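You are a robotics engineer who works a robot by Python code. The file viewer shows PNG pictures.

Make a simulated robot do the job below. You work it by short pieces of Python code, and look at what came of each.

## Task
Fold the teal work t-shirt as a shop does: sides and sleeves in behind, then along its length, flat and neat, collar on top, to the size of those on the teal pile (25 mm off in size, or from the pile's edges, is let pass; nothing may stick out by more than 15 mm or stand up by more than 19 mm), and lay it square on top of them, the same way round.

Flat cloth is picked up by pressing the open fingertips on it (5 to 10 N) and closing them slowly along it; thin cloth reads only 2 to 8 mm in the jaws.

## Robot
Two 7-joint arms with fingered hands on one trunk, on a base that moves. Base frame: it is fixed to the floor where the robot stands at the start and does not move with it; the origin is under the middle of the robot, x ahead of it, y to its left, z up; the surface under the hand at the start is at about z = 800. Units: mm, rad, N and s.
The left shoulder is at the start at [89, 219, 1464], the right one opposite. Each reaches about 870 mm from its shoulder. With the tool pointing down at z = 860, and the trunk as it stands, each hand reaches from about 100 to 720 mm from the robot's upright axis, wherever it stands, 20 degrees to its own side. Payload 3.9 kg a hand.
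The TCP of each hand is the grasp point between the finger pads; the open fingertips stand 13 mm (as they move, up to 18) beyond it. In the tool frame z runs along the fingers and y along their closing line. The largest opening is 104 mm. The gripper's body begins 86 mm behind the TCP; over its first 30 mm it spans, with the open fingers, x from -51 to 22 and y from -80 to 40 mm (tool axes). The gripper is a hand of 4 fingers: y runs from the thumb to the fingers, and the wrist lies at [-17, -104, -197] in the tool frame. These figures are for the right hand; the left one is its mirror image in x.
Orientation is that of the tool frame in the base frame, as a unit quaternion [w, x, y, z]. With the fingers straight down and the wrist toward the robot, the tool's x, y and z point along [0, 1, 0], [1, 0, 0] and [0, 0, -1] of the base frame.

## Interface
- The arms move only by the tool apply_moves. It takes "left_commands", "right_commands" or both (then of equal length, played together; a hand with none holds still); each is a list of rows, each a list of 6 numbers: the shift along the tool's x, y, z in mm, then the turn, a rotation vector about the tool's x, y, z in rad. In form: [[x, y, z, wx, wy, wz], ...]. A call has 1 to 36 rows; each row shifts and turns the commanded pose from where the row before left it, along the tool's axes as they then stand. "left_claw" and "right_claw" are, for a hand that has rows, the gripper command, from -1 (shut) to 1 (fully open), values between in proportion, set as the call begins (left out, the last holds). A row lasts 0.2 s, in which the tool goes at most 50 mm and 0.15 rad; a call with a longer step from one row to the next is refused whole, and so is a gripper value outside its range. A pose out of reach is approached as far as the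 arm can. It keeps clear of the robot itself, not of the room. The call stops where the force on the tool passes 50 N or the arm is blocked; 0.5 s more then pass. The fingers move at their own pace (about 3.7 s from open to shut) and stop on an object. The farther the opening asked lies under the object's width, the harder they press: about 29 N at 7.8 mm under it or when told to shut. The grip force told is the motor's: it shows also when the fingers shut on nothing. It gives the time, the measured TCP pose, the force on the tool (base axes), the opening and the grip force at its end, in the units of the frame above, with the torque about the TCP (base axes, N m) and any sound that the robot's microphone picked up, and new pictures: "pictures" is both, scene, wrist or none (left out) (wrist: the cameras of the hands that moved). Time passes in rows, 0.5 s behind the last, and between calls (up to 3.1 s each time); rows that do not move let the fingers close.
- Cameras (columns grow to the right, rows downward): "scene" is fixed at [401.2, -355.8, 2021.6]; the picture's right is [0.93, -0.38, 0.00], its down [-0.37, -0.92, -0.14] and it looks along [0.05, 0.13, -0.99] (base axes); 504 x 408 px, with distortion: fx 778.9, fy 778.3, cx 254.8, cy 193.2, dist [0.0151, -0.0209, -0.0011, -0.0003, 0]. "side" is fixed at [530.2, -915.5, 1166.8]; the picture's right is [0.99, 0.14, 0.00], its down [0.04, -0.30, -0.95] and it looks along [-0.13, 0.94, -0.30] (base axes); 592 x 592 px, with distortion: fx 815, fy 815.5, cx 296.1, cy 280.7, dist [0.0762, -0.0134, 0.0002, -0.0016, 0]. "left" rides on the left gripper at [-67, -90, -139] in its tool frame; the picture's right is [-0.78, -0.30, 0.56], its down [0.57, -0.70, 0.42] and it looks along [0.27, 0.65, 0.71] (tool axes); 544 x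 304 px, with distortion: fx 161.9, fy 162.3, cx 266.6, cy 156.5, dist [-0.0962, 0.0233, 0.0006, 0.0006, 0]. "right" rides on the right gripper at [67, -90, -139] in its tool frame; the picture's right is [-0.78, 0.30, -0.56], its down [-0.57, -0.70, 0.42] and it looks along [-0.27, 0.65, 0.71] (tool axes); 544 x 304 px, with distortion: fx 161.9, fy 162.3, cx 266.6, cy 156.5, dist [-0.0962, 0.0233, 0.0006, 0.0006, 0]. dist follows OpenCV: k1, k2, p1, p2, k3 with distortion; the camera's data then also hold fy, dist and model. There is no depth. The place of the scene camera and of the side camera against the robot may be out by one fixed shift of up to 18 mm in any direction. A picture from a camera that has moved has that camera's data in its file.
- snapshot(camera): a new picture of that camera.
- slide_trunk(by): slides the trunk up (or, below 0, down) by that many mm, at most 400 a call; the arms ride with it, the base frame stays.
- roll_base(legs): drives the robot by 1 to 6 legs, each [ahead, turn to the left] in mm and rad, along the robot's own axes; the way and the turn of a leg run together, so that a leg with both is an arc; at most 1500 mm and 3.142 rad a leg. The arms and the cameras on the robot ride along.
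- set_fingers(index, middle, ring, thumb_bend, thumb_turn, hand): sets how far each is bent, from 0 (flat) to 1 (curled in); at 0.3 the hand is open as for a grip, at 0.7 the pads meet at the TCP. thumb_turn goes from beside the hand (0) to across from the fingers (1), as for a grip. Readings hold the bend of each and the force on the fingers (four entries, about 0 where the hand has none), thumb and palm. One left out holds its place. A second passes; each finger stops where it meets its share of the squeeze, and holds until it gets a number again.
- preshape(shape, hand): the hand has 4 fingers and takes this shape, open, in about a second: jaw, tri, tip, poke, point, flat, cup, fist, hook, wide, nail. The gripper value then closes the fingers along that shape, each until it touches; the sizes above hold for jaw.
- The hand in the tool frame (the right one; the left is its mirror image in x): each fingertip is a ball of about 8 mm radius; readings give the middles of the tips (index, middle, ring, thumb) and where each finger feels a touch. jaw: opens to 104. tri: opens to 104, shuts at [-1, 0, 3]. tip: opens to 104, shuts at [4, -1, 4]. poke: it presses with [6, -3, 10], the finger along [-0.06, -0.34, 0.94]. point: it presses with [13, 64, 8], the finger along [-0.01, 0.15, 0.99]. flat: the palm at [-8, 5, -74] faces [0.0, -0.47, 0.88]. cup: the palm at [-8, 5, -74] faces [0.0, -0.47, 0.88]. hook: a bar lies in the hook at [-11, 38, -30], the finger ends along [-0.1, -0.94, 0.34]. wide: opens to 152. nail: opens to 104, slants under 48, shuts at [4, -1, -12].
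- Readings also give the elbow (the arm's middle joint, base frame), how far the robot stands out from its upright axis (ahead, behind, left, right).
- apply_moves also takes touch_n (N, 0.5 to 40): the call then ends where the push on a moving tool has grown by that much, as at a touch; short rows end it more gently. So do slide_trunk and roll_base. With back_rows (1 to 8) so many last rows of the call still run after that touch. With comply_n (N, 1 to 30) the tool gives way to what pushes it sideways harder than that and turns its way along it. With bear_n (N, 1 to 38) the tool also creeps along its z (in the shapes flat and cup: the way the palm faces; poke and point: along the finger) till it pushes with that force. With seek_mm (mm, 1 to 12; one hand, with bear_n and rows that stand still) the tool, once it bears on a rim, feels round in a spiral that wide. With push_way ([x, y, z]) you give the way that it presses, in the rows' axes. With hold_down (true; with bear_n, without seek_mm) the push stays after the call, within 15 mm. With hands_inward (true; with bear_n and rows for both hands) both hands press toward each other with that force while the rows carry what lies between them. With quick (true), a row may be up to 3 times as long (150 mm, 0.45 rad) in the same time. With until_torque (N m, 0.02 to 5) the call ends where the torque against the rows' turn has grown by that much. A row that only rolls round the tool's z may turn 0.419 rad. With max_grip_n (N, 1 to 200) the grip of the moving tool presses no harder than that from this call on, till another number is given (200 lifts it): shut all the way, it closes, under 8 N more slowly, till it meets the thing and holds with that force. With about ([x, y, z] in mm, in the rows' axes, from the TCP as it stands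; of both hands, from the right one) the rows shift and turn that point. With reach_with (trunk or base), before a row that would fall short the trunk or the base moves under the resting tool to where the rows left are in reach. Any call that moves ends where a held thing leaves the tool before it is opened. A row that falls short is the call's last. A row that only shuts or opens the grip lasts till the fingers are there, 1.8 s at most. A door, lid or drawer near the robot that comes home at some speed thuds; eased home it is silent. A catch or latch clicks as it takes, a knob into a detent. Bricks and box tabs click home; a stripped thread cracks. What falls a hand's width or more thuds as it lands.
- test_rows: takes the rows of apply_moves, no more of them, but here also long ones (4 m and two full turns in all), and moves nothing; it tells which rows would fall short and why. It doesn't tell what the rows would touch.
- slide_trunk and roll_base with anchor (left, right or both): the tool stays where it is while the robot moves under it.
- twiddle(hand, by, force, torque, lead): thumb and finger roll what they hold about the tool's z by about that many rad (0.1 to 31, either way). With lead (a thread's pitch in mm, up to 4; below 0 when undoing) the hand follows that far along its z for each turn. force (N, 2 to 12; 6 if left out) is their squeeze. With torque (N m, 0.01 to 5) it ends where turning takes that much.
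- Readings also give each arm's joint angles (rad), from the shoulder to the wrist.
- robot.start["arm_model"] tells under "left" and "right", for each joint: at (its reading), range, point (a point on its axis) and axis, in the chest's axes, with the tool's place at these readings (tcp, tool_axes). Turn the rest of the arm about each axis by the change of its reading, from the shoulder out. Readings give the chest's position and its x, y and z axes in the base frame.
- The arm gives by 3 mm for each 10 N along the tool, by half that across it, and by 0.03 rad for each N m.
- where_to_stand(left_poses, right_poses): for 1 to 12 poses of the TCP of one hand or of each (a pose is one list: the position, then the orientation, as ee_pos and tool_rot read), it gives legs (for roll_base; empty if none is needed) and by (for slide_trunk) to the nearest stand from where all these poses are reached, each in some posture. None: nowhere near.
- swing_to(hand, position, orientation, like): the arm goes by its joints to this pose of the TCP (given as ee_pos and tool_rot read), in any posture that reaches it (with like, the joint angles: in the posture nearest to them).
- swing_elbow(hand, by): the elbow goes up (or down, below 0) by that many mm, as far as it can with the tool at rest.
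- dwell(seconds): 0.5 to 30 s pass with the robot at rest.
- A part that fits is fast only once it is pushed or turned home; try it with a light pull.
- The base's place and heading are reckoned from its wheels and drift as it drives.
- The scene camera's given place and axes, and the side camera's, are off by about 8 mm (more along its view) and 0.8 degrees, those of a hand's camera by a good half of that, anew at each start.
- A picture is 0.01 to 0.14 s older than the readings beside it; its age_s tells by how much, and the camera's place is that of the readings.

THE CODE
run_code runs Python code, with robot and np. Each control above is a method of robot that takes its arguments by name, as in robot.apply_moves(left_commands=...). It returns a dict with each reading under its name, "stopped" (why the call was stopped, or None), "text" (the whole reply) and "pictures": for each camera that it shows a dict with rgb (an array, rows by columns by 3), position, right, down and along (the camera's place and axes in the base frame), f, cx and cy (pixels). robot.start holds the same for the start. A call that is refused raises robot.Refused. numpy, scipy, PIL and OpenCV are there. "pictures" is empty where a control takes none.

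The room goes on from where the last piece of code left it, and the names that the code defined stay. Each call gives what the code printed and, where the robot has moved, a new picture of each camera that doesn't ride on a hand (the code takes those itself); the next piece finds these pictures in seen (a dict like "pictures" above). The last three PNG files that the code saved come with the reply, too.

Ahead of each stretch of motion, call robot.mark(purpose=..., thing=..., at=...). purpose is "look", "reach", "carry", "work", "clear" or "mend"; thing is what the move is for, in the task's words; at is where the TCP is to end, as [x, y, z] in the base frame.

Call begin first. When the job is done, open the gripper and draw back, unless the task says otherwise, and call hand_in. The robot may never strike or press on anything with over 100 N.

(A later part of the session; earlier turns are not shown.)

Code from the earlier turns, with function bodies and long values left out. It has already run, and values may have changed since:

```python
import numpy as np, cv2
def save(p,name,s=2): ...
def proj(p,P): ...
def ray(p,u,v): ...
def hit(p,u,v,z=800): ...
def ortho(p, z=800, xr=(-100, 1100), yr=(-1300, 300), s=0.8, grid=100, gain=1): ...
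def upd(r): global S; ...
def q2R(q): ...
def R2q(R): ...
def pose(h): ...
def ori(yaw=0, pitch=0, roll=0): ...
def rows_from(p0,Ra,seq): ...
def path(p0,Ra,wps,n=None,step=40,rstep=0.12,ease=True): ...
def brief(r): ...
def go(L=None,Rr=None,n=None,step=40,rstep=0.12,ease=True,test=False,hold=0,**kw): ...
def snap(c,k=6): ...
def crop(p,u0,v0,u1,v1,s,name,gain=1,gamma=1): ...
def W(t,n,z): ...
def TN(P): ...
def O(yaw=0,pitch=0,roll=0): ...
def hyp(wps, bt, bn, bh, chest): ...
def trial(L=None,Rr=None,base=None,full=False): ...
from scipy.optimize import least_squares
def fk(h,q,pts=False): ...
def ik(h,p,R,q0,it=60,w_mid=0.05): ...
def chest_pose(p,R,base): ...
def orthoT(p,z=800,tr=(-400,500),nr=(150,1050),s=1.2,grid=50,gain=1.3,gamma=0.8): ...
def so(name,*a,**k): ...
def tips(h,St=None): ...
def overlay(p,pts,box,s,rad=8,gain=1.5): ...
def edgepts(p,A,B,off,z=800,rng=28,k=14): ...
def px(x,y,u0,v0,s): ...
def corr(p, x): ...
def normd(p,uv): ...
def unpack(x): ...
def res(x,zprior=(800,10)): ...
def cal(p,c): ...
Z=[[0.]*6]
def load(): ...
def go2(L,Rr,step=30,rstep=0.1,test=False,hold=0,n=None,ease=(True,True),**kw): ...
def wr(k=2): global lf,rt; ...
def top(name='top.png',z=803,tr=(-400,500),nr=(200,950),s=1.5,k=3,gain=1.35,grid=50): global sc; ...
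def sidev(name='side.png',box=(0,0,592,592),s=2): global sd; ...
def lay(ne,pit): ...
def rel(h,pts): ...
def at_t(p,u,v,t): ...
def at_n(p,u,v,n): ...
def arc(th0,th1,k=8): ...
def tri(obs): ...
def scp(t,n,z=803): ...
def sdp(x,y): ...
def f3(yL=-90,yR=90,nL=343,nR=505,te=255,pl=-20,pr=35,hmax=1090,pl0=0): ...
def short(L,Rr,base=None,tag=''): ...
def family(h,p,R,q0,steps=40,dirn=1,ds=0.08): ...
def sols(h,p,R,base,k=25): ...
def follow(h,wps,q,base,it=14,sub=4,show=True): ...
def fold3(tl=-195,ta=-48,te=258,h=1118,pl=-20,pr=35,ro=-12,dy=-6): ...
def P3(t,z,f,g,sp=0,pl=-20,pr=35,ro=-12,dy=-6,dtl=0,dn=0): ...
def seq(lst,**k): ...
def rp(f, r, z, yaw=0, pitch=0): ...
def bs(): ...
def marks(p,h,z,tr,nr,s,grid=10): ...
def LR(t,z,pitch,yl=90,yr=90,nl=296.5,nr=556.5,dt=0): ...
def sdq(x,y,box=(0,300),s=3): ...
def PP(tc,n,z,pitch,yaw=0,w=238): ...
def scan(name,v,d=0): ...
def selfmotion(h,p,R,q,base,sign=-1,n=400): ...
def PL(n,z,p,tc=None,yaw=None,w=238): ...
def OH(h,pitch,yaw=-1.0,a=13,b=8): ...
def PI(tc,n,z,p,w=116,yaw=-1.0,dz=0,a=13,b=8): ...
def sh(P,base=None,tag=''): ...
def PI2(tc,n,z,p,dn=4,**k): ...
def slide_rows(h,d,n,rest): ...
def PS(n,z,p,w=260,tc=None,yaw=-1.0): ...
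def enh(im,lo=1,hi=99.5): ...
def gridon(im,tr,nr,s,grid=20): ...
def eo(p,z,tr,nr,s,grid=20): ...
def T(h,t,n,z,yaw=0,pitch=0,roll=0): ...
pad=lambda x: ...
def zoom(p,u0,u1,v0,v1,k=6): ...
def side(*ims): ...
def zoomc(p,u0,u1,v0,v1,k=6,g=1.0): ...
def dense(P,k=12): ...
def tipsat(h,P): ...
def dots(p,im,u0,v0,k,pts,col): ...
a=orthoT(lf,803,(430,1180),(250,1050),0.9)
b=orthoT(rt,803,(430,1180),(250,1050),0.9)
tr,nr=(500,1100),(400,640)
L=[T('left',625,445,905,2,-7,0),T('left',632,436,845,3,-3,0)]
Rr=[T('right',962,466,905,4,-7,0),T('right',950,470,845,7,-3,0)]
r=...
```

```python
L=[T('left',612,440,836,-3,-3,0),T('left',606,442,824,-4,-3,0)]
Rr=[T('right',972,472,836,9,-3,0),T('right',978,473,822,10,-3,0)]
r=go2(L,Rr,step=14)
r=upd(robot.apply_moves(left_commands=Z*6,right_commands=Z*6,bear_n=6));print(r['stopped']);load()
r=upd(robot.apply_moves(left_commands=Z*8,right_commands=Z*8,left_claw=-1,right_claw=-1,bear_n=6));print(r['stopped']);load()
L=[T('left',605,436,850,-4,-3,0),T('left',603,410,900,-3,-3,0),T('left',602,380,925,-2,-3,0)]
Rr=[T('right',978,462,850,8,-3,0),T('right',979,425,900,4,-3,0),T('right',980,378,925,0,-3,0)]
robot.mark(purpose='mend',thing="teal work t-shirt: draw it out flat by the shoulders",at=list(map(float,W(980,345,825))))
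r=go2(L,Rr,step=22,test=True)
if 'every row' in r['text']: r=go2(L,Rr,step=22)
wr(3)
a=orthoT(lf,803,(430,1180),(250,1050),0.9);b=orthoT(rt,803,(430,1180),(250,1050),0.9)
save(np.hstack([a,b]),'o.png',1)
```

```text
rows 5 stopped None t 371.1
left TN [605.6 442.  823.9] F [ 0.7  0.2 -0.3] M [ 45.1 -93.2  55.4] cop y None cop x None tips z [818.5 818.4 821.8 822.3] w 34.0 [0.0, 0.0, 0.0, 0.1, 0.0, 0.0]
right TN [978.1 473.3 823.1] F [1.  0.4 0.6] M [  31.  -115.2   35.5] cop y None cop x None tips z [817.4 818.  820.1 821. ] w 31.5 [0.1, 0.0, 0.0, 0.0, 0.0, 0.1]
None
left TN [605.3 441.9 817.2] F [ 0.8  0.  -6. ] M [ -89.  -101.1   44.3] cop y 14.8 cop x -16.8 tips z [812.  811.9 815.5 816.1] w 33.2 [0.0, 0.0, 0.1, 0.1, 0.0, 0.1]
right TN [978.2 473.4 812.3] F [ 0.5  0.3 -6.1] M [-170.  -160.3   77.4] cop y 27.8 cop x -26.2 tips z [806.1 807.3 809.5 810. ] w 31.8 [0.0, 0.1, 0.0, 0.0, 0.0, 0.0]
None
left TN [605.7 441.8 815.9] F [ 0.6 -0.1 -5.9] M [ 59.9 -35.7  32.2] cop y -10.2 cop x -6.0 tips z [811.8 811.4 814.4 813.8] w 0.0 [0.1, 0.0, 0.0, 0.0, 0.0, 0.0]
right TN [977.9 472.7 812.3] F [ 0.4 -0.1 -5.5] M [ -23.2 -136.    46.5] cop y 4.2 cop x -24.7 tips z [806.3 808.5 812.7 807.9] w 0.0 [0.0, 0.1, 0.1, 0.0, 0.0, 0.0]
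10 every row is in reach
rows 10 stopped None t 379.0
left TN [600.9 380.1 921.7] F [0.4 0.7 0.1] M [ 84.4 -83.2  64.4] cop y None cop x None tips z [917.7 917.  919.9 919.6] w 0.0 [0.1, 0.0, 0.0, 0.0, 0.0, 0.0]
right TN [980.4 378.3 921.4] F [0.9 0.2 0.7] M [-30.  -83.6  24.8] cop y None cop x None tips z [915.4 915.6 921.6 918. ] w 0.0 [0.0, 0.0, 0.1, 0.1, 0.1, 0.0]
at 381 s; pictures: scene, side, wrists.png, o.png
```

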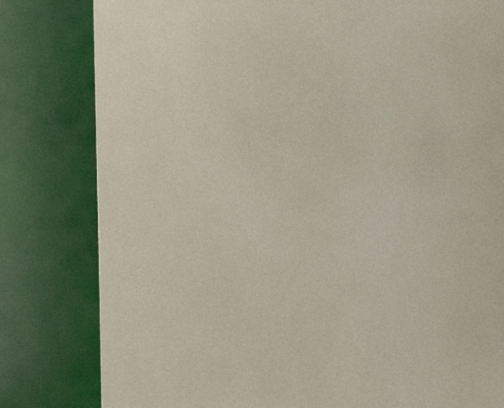

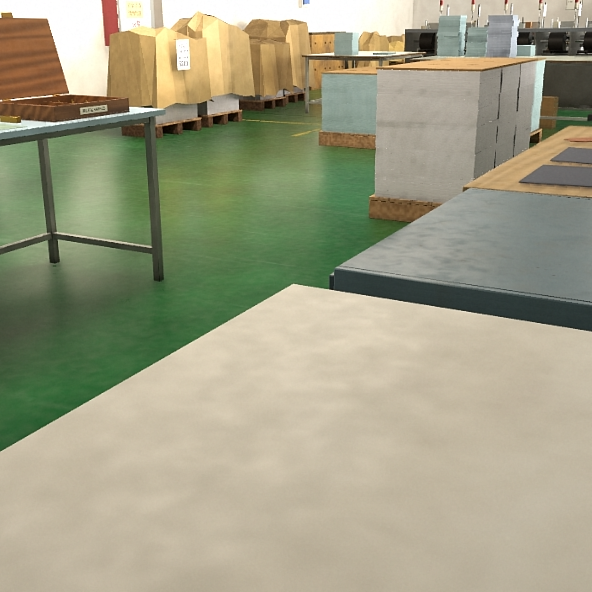

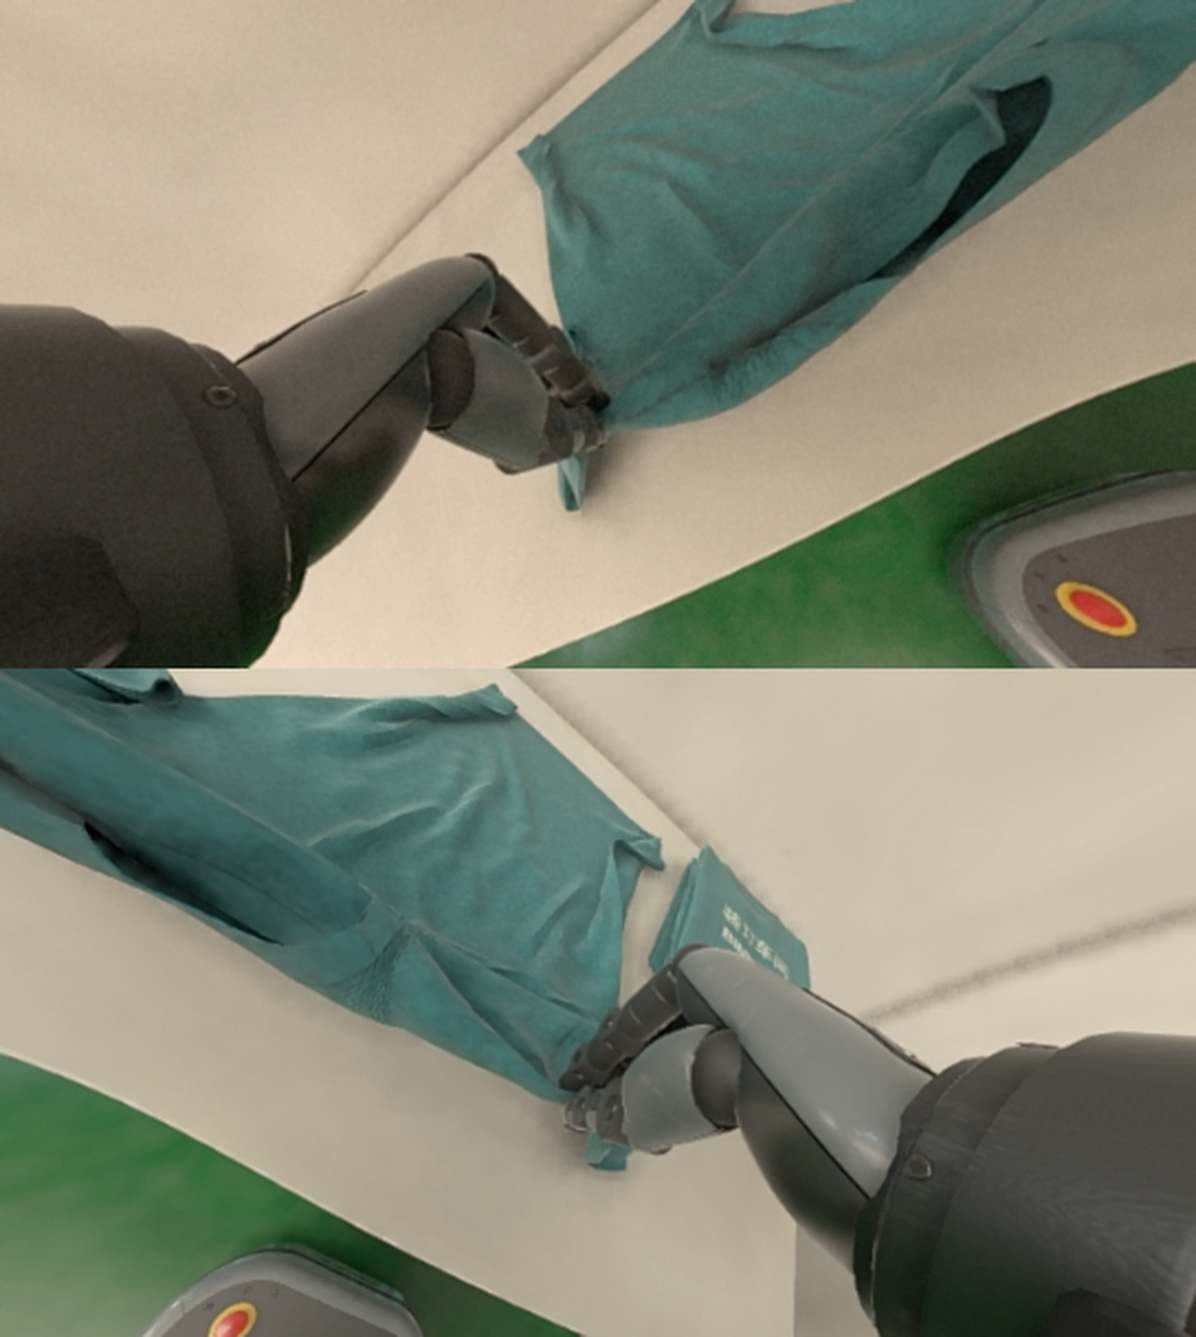

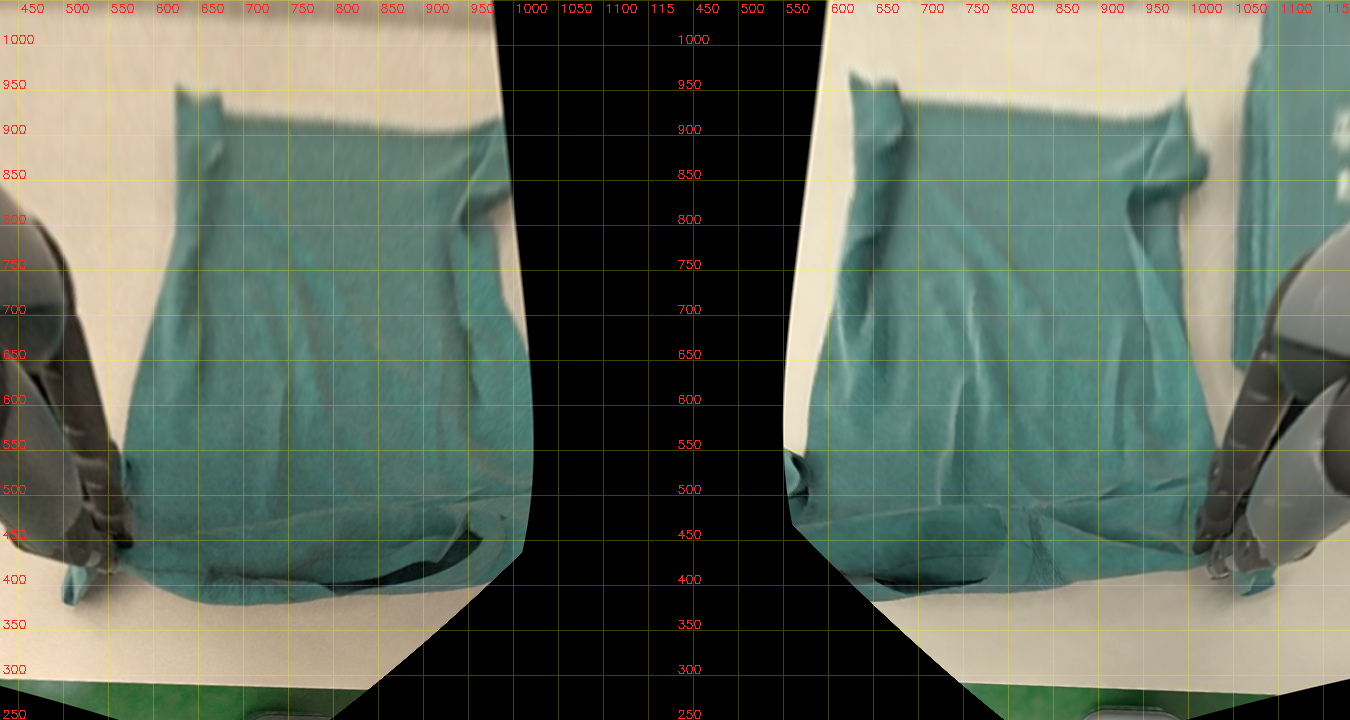

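```python
L=[T('left',600,356,875,-2,-3,0),T('left',599,343,828,-2,-3,0)]
Rr=[T('right',980,350,875,0,-3,0),T('right',981,335,826,0,-3,0)]
r=go2(L,Rr,step=20,test=True)
if 'every row' in r['text']:
    r=go2(L,Rr,step=20)
    r=upd(robot.apply_moves(left_commands=Z*4,right_commands=Z*4,left_claw=-0.45,right_claw=-0.45));print(r['stopped'])
    L=[T('left',599,340,865,-2,-3,0),T('left',625,375,935,0,-8,0),T('left',660,420,965,0,-12,0)]
    Rr=[T('right',981,332,865,0,-3,0),T('right',960,370,935,0,-8,0),T('right',925,418,965,0,-12,0)]
    robot.mark(purpose='mend',thing="teal work t-shirt: let go and move over its collar",at=list(map(float,Rr[-1][0])))
    r=go2(L,Rr,step=30,test=True)
    if 'every row' in r['text']: r=go2(L,Rr,step=30)
wr(6)
a=orthoT(lf,803,(480,1130),(250,1000),1.05);b=orthoT(rt,803,(480,1130),(250,1000),1.05)
save(np.hstack([a,b]),'o.png',1)
tr,nr=(500,1100),(290,520)
save(np.vstack([eo(lf,808,tr,nr,2.2,20),eo(rt,808,tr,nr,2.2,20)]),'z.png',1)
```

```text
8 every row is in reach
rows 8 stopped None t 383.0
left TN [599.3 342.8 828.3] F [ 0.4  0.2 -0.5] M [ 52.1 -83.2  44.3] cop y None cop x None tips z [824.3 823.8 826.8 826.1] w 0.0 [0.0, 0.1, 0.0, 0.0, 0.0, 0.0]
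right TN [981.2 335.3 825.7] F [0.8 0.7 0.4] M [ 24.  -81.5  24. ] cop y None cop x None tips z [819.8 819.7 825.9 823.5] w 0.0 [0.0, 0.1, 0.0, 0.1, 0.0, 0.0]
None
9 every row is in reach
rows 9 stopped None t 387.3
left TN [659.6 420.9 966.1] F [ 0.3  0.1 -0. ] M [  8.5 -58.9  43.1] cop y None cop x None tips z [957.1 958.1 960.6 967.6] w 30.0 [0.1, 0.1, 0.0, 0.0, 0.0, 0.0]
right TN [924.8 418.2 965.1] F [ 0.8 -0.2  0.5] M [ -47.1 -124.7   47.2] cop y None cop x None tips z [955.9 956.6 961.  967.7] w 30.0 [0.0, 0.0, 0.0, 0.1, 0.0, 0.0]
at 387 s; pictures: scene, side, wrists.png, o.png, z.png
```

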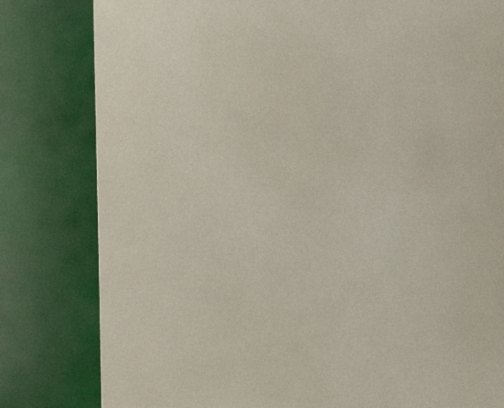

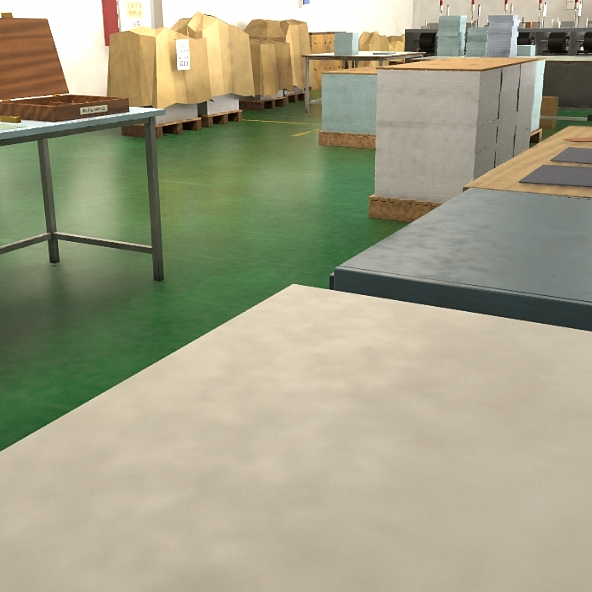

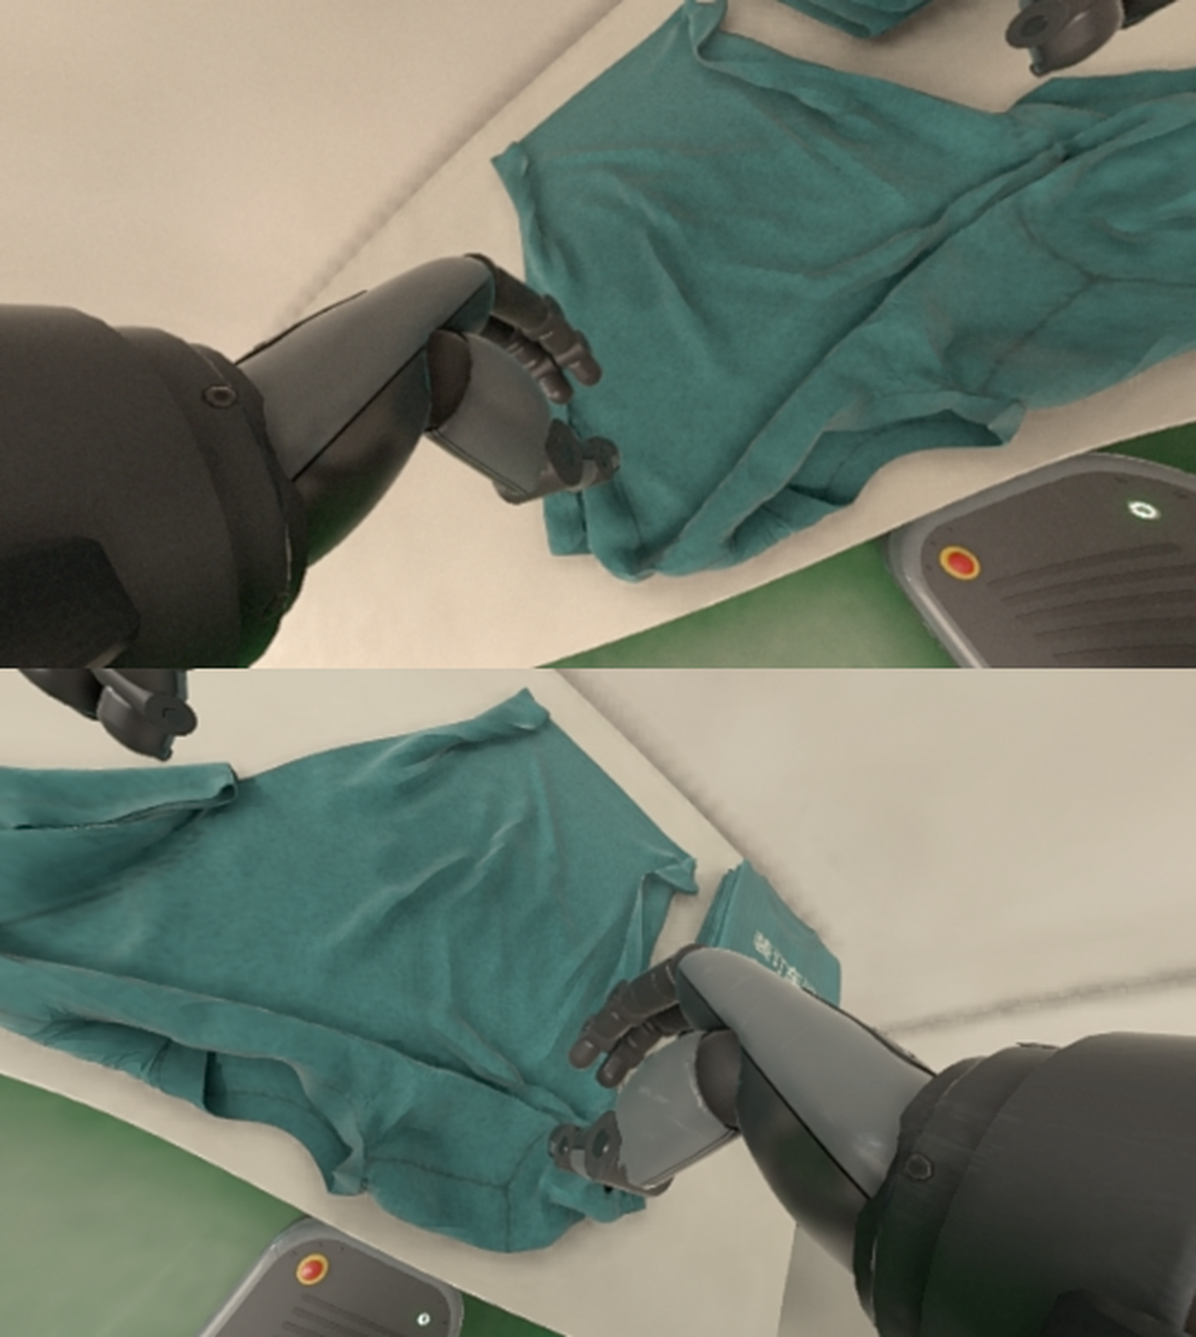

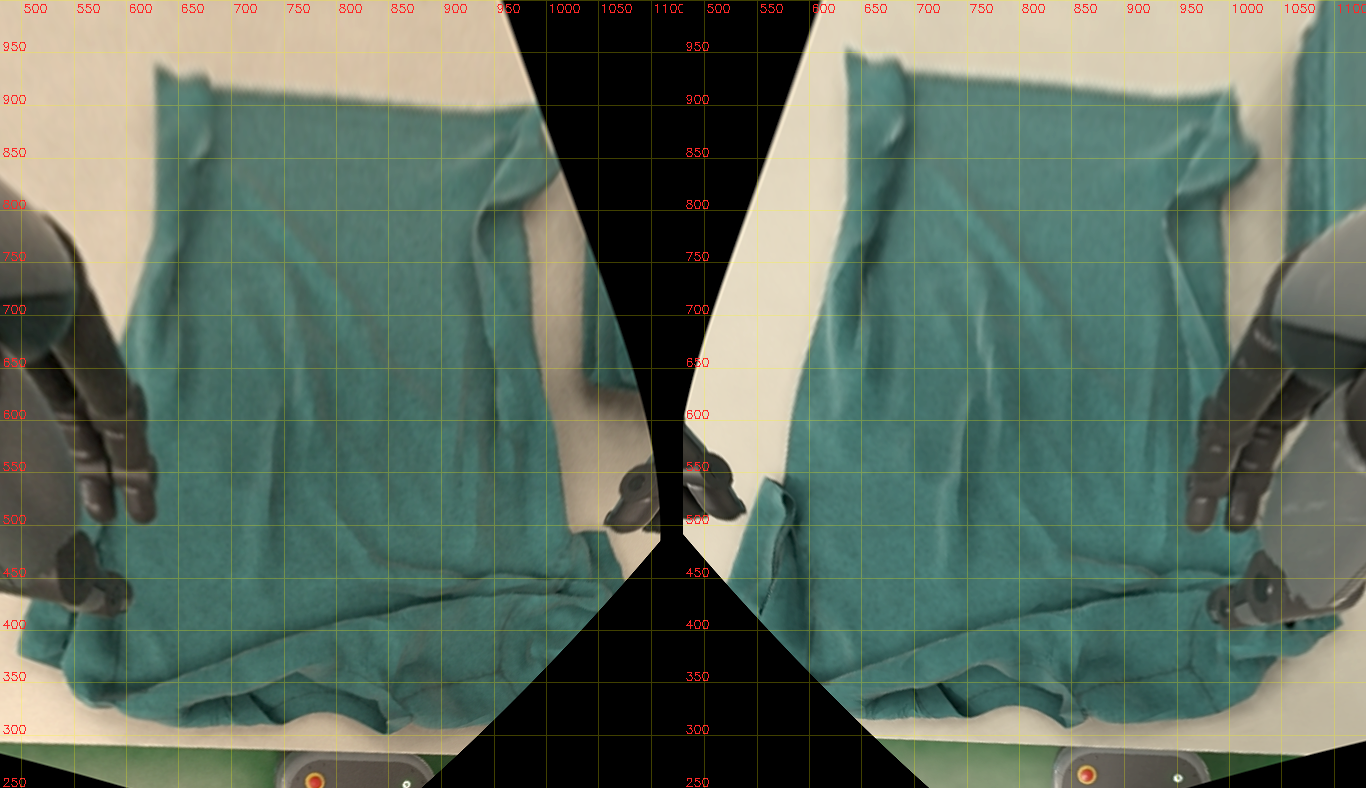

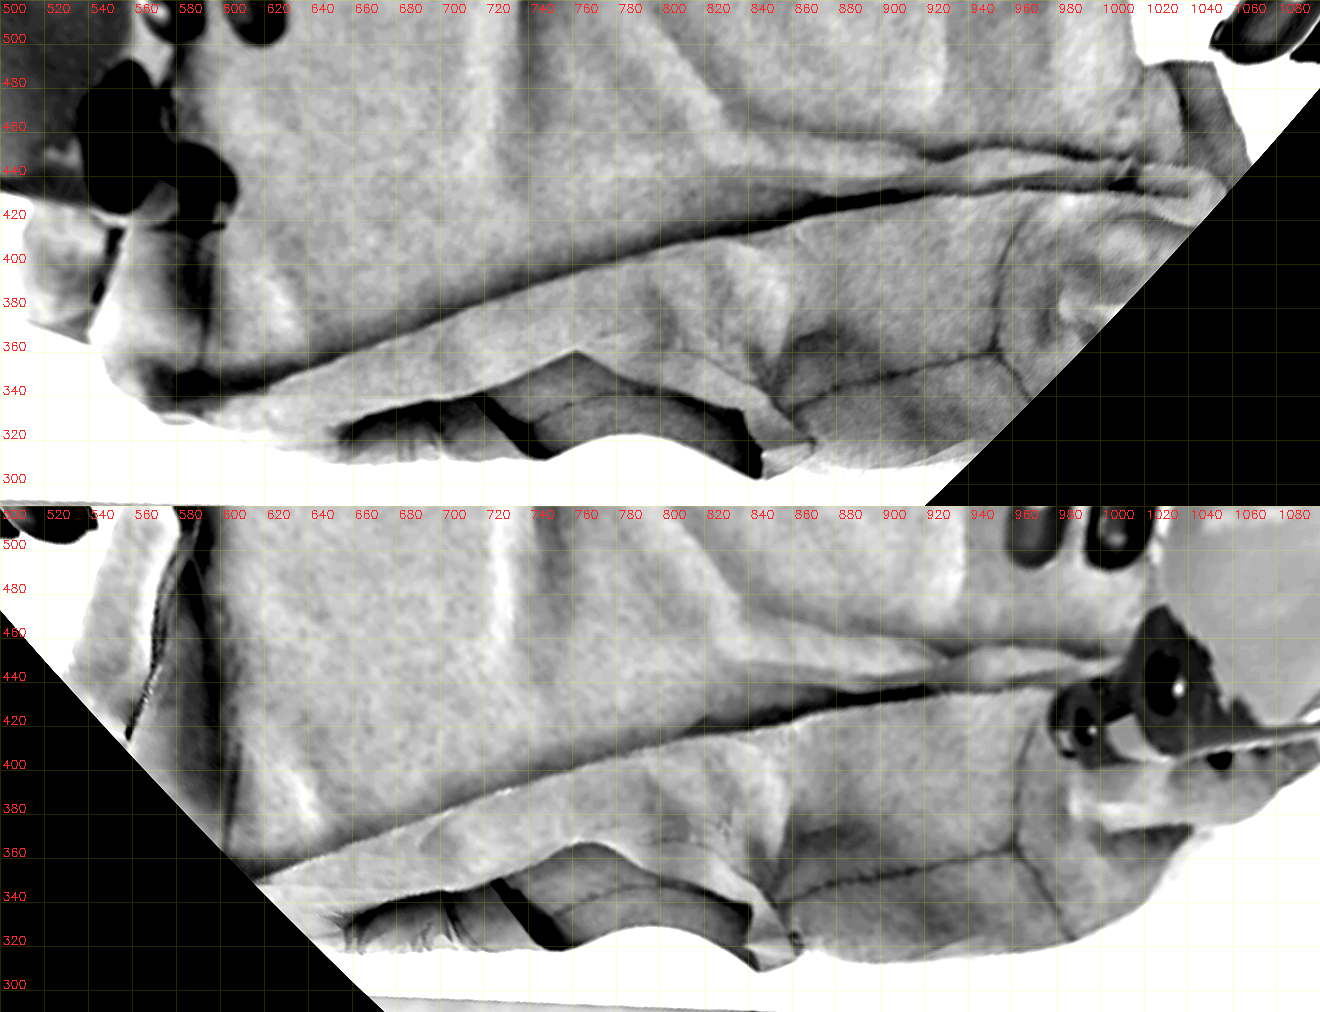

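```python
def sim_legs(b,legs):
    t,n,h=b[0],b[1],np.radians(b[2]);out=[]
    for d,a in legs:
        for i in range(50):
            h+=a/100;t-=d/50*np.sin(h);n+=d/50*np.cos(h);h+=a/100
        out.append((t,n,np.degrees(h)))
    return out
def scurve(goal,b=None):
    b=bs() if b is None else b
    def f(x):
        e=sim_legs(b,[[x[0],x[1]],[x[0],np.radians(goal[2]-b[2])-x[1]]])[-1];return [e[0]-goal[0],e[1]-goal[1]]
    s=least_squares(f,[np.sign(goal[1]-b[1])*200,0.]);x=s.x
    legs=[[float(x[0]),float(x[1])],[float(x[0]),float(np.radians(goal[2]-b[2])-x[1])]];print(legs,np.round(sim_legs(b,legs),1));return legs
def tdt(goal,b=None):
    b=bs() if b is None else b
    d=np.array(goal[:2])-b[:2];a=np.arctan2(-d[0],d[1]);return [[0,float(a-np.radians(b[2]))],[float(np.hypot(*d)),0],[0,float(np.radians(goal[2])-a)]]
legs=scurve((790,225,-1.5))
G=(790,225,-1.5,1246)
L=[T('left',660,800,950,0,-8),T('left',660,910,815,0,-3),T('left',545,975,825,0,0),T('left',745,975,825,0,0),T('left',545,975,825,0,0)]
Rr=[T('right',930,800,950,0,-8),T('right',1000,855,815,45,-3),T('right',1005,975,825,20,0),T('right',1005,975,825,20,0),T('right',810,975,825,20,0)]
short(L,Rr,G)
short(L,Rr,(790,265,-1.5,1246))
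```

```text
base t,n [995.9 -66.2] heading -1.8 chest 1247.3
[[191.31466866513153, 1.2915218108127502], [191.31466866513153, -1.2860409537315594]] [[893.2  79.5  72.2]
 [790.  225.   -1.5]]
 (790, 225, -1.5, 1246) every row is in reach
 (790, 265, -1.5, 1246) every row is in reach
at 387 s; pictures: scene, side
```

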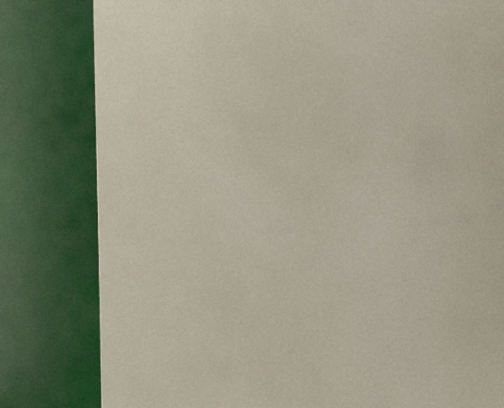

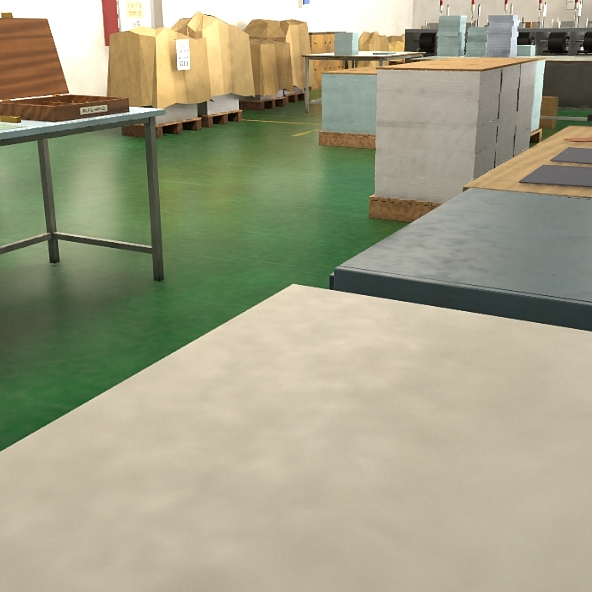

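```python
def zcurve(goal,d0=60,d1=60,b=None):
    b=bs() if b is None else b;sg=np.sign(goal[1]-b[1])
    mk=lambda x:[[float(sg*d0),float(x[1])],[float(x[0]),0.],[float(sg*d1),float(np.radians(goal[2]-b[2])-x[1])]]
    f=lambda x:np.array(sim_legs(b,mk(x))[-1][:2])-goal[:2]
    legs=mk(least_squares(f,[sg*200,0.]).x);print(np.round(legs,3),np.round(sim_legs(b,legs),1));return legs
legs=zcurve((790,235,-1.5),40,70)
robot.mark(purpose='mend',thing='teal work t-shirt: go to its hem corners',at=list(map(float,W(950,790,950))))
r=upd(robot.roll_base(legs=legs));print(r['stopped']);bs();load()
L=[T('left',560,760,965,0,-10),T('left',640,800,945,0,-8)]
Rr=[T('right',850,755,965,0,-10),T('right',945,780,945,0,-8)]
r=go2(L,Rr,step=40,test=True)
if 'every row' in r['text']: r=go2(L,Rr,step=40)
wr(6)
tr,nr=(560,1100),(700,1000)
save(np.vstack([eo(lf,806,tr,nr,2.2,20),eo(rt,806,tr,nr,2.2,20)]),'z.png',1)
```

```text
base t,n [995.9 -66.2] heading -1.8 chest 1247.3
[[ 40.    0.7]
 [262.5   0. ]
 [ 70.   -0.7]] [[983.  -29.3  40.4]
 [812.8 170.5  40.4]
 [790.  235.   -1.5]]
None
base t,n [785.4 224.3] heading -0.8 chest 1247.1
left TN [442.1 709.3 965.2] F [ 0.5  0.3 -0.2] M [ 43.6 -78.7  57.4] cop y None cop x None tips z [956.2 957.2 959.8 966.7] w 30.0 [0.0, 0.0, 0.0, 0.1, 0.1, 0.0]
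right TN [707.9 709.6 964.8] F [ 0.6 -0.2  0.6] M [-51.7 -81.7  38.2] cop y None cop x None tips z [955.5 956.3 960.7 967.5] w 30.0 [0.0, 0.1, 0.0, 0.0, 0.1, 0.0]
9 every row is in reach
rows 9 stopped None t 395.6
left TN [640.8 799.5 945. ] F [ 0.7  0.1 -0.2] M [  13.8 -104.2   55.3] cop y None cop x None tips z [937.3 938.4 941.2 945. ] w 30.0 [0.0, 0.1, 0.0, 0.0, 0.1, 0.0]
right TN [945.5 780.9 944.6] F [ 0.7 -0.1  0.6] M [-39.2 -78.1  31. ] cop y None cop x None tips z [936.9 937.7 942.2 945.4] w 30.0 [0.0, 0.1, 0.1, 0.0, 0.0, 0.0]
at 396 s; pictures: scene, side, wrists.png, z.png
```

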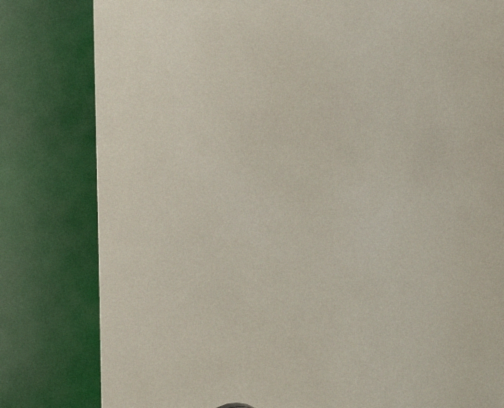

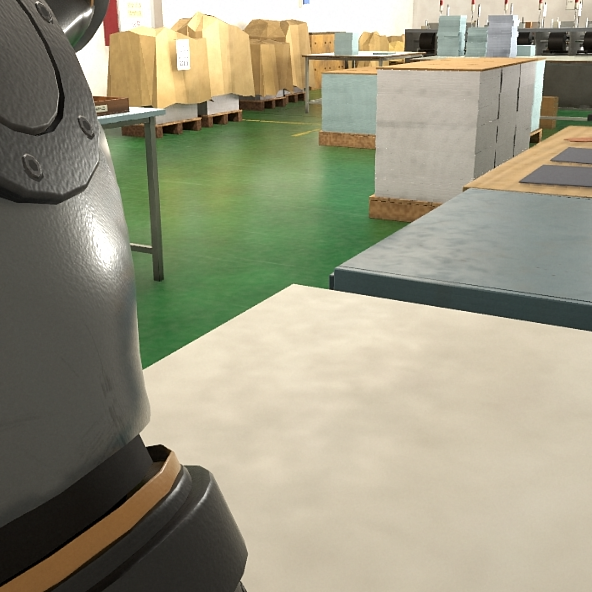

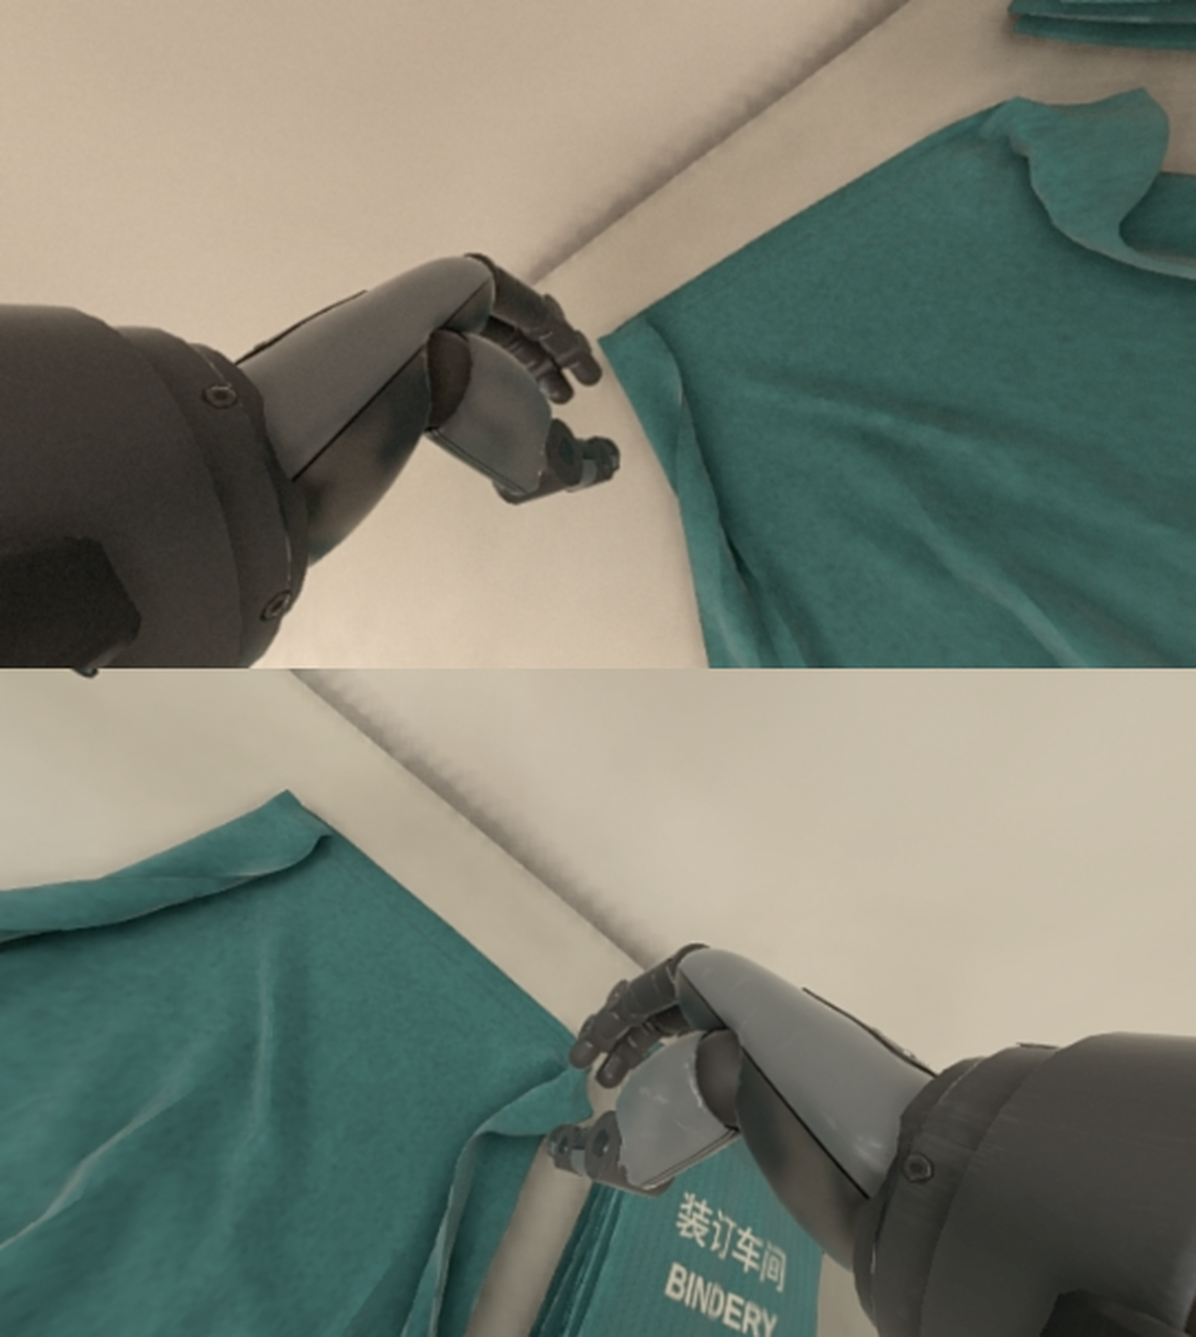

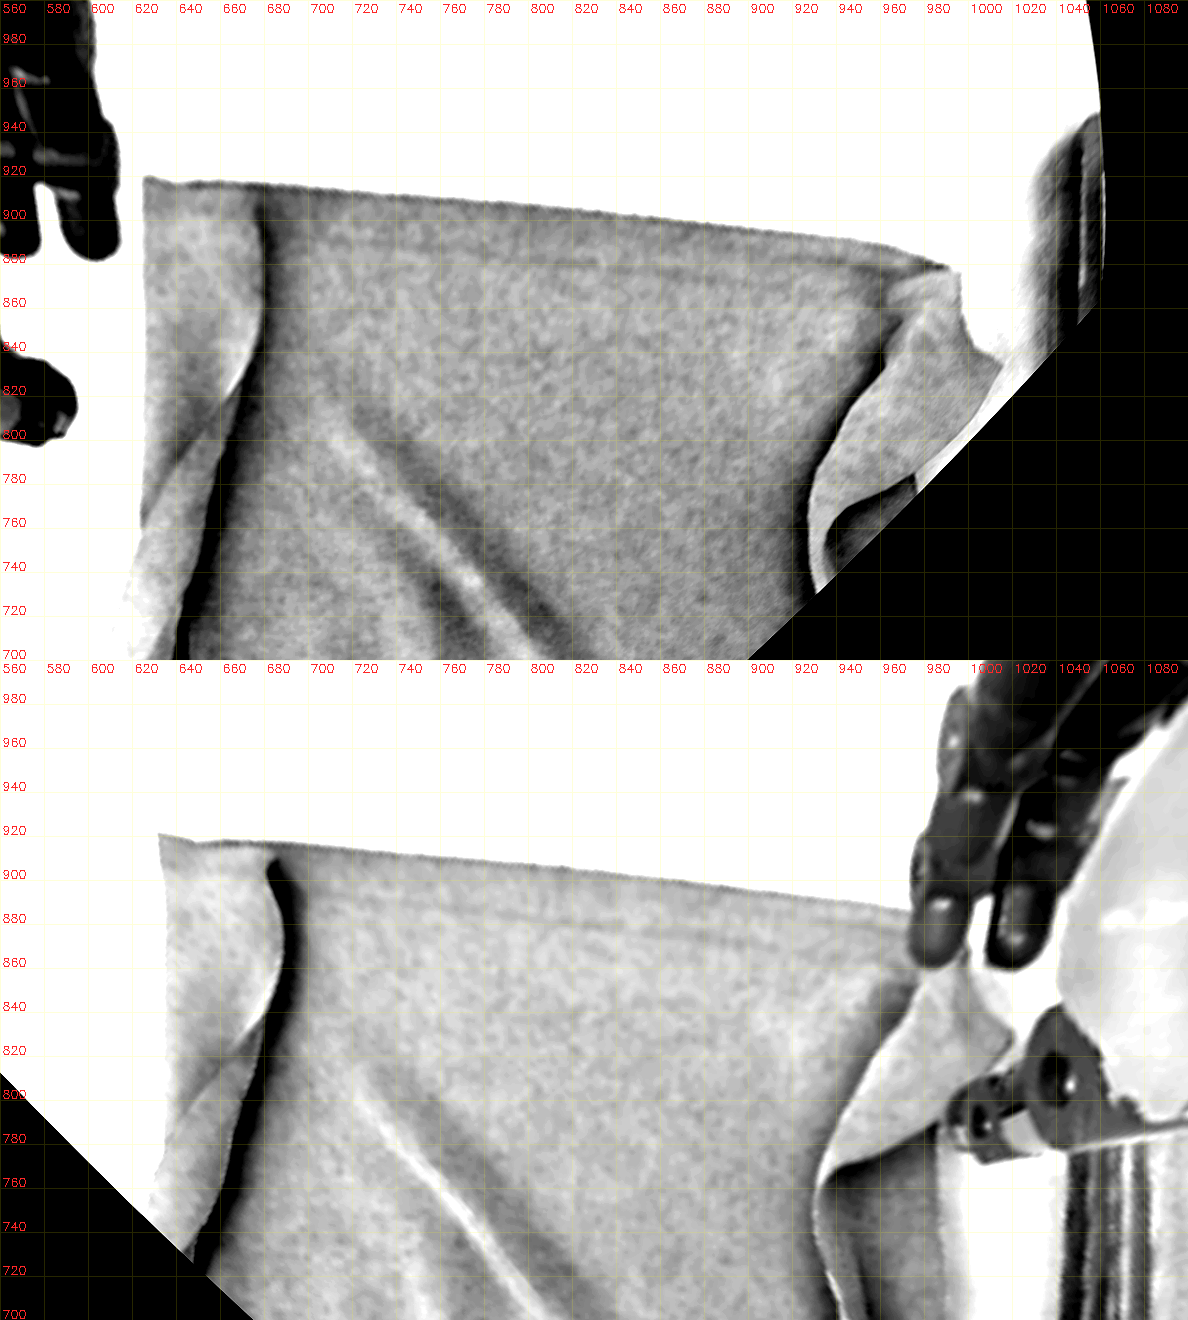

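```python
L=[T('left',658,868,885,0,-5),T('left',664,884,830,0,-3)]
Rr=[T('right',915,850,885,3,-4),T('right',902,868,828,5,0)]
robot.mark(purpose='mend',thing="teal work t-shirt: reach for the left hem corner",at=list(map(float,L[-1][0])))
r=go2(L,Rr,step=25,test=True)
if 'every row' in r['text']: r=go2(L,Rr,step=25,right_claw=-1)
wr(3)
save(np.hstack([marks(lf,'left',806,(600,760),(820,960),4,20),marks(rt,'right',804,(840,1060),(780,920),4,20)]),'z.png',1)
```

```text
9 every row is in reach
rows 9 stopped None t 397.9
left TN [663.7 884.6 829.9] F [ 0.6  0.5 -0.2] M [ 70.7 -96.4  55.8] cop y None cop x None tips z [824.  825.1 827.9 828. ] w 30.0 [0.0, 0.1, 0.0, 0.0, 0.1, 0.0]
right TN [901.9 867.1 827.6] F [0.7 0.2 0.4] M [  9. -85.  30.] cop y None cop x None tips z [823.4 823.4 826.1 825.9] w 0.0 [0.0, 0.0, 0.1, 0.1, 0.0, 0.0]
at 398 s; pictures: scene, side, wrists.png, z.png
```

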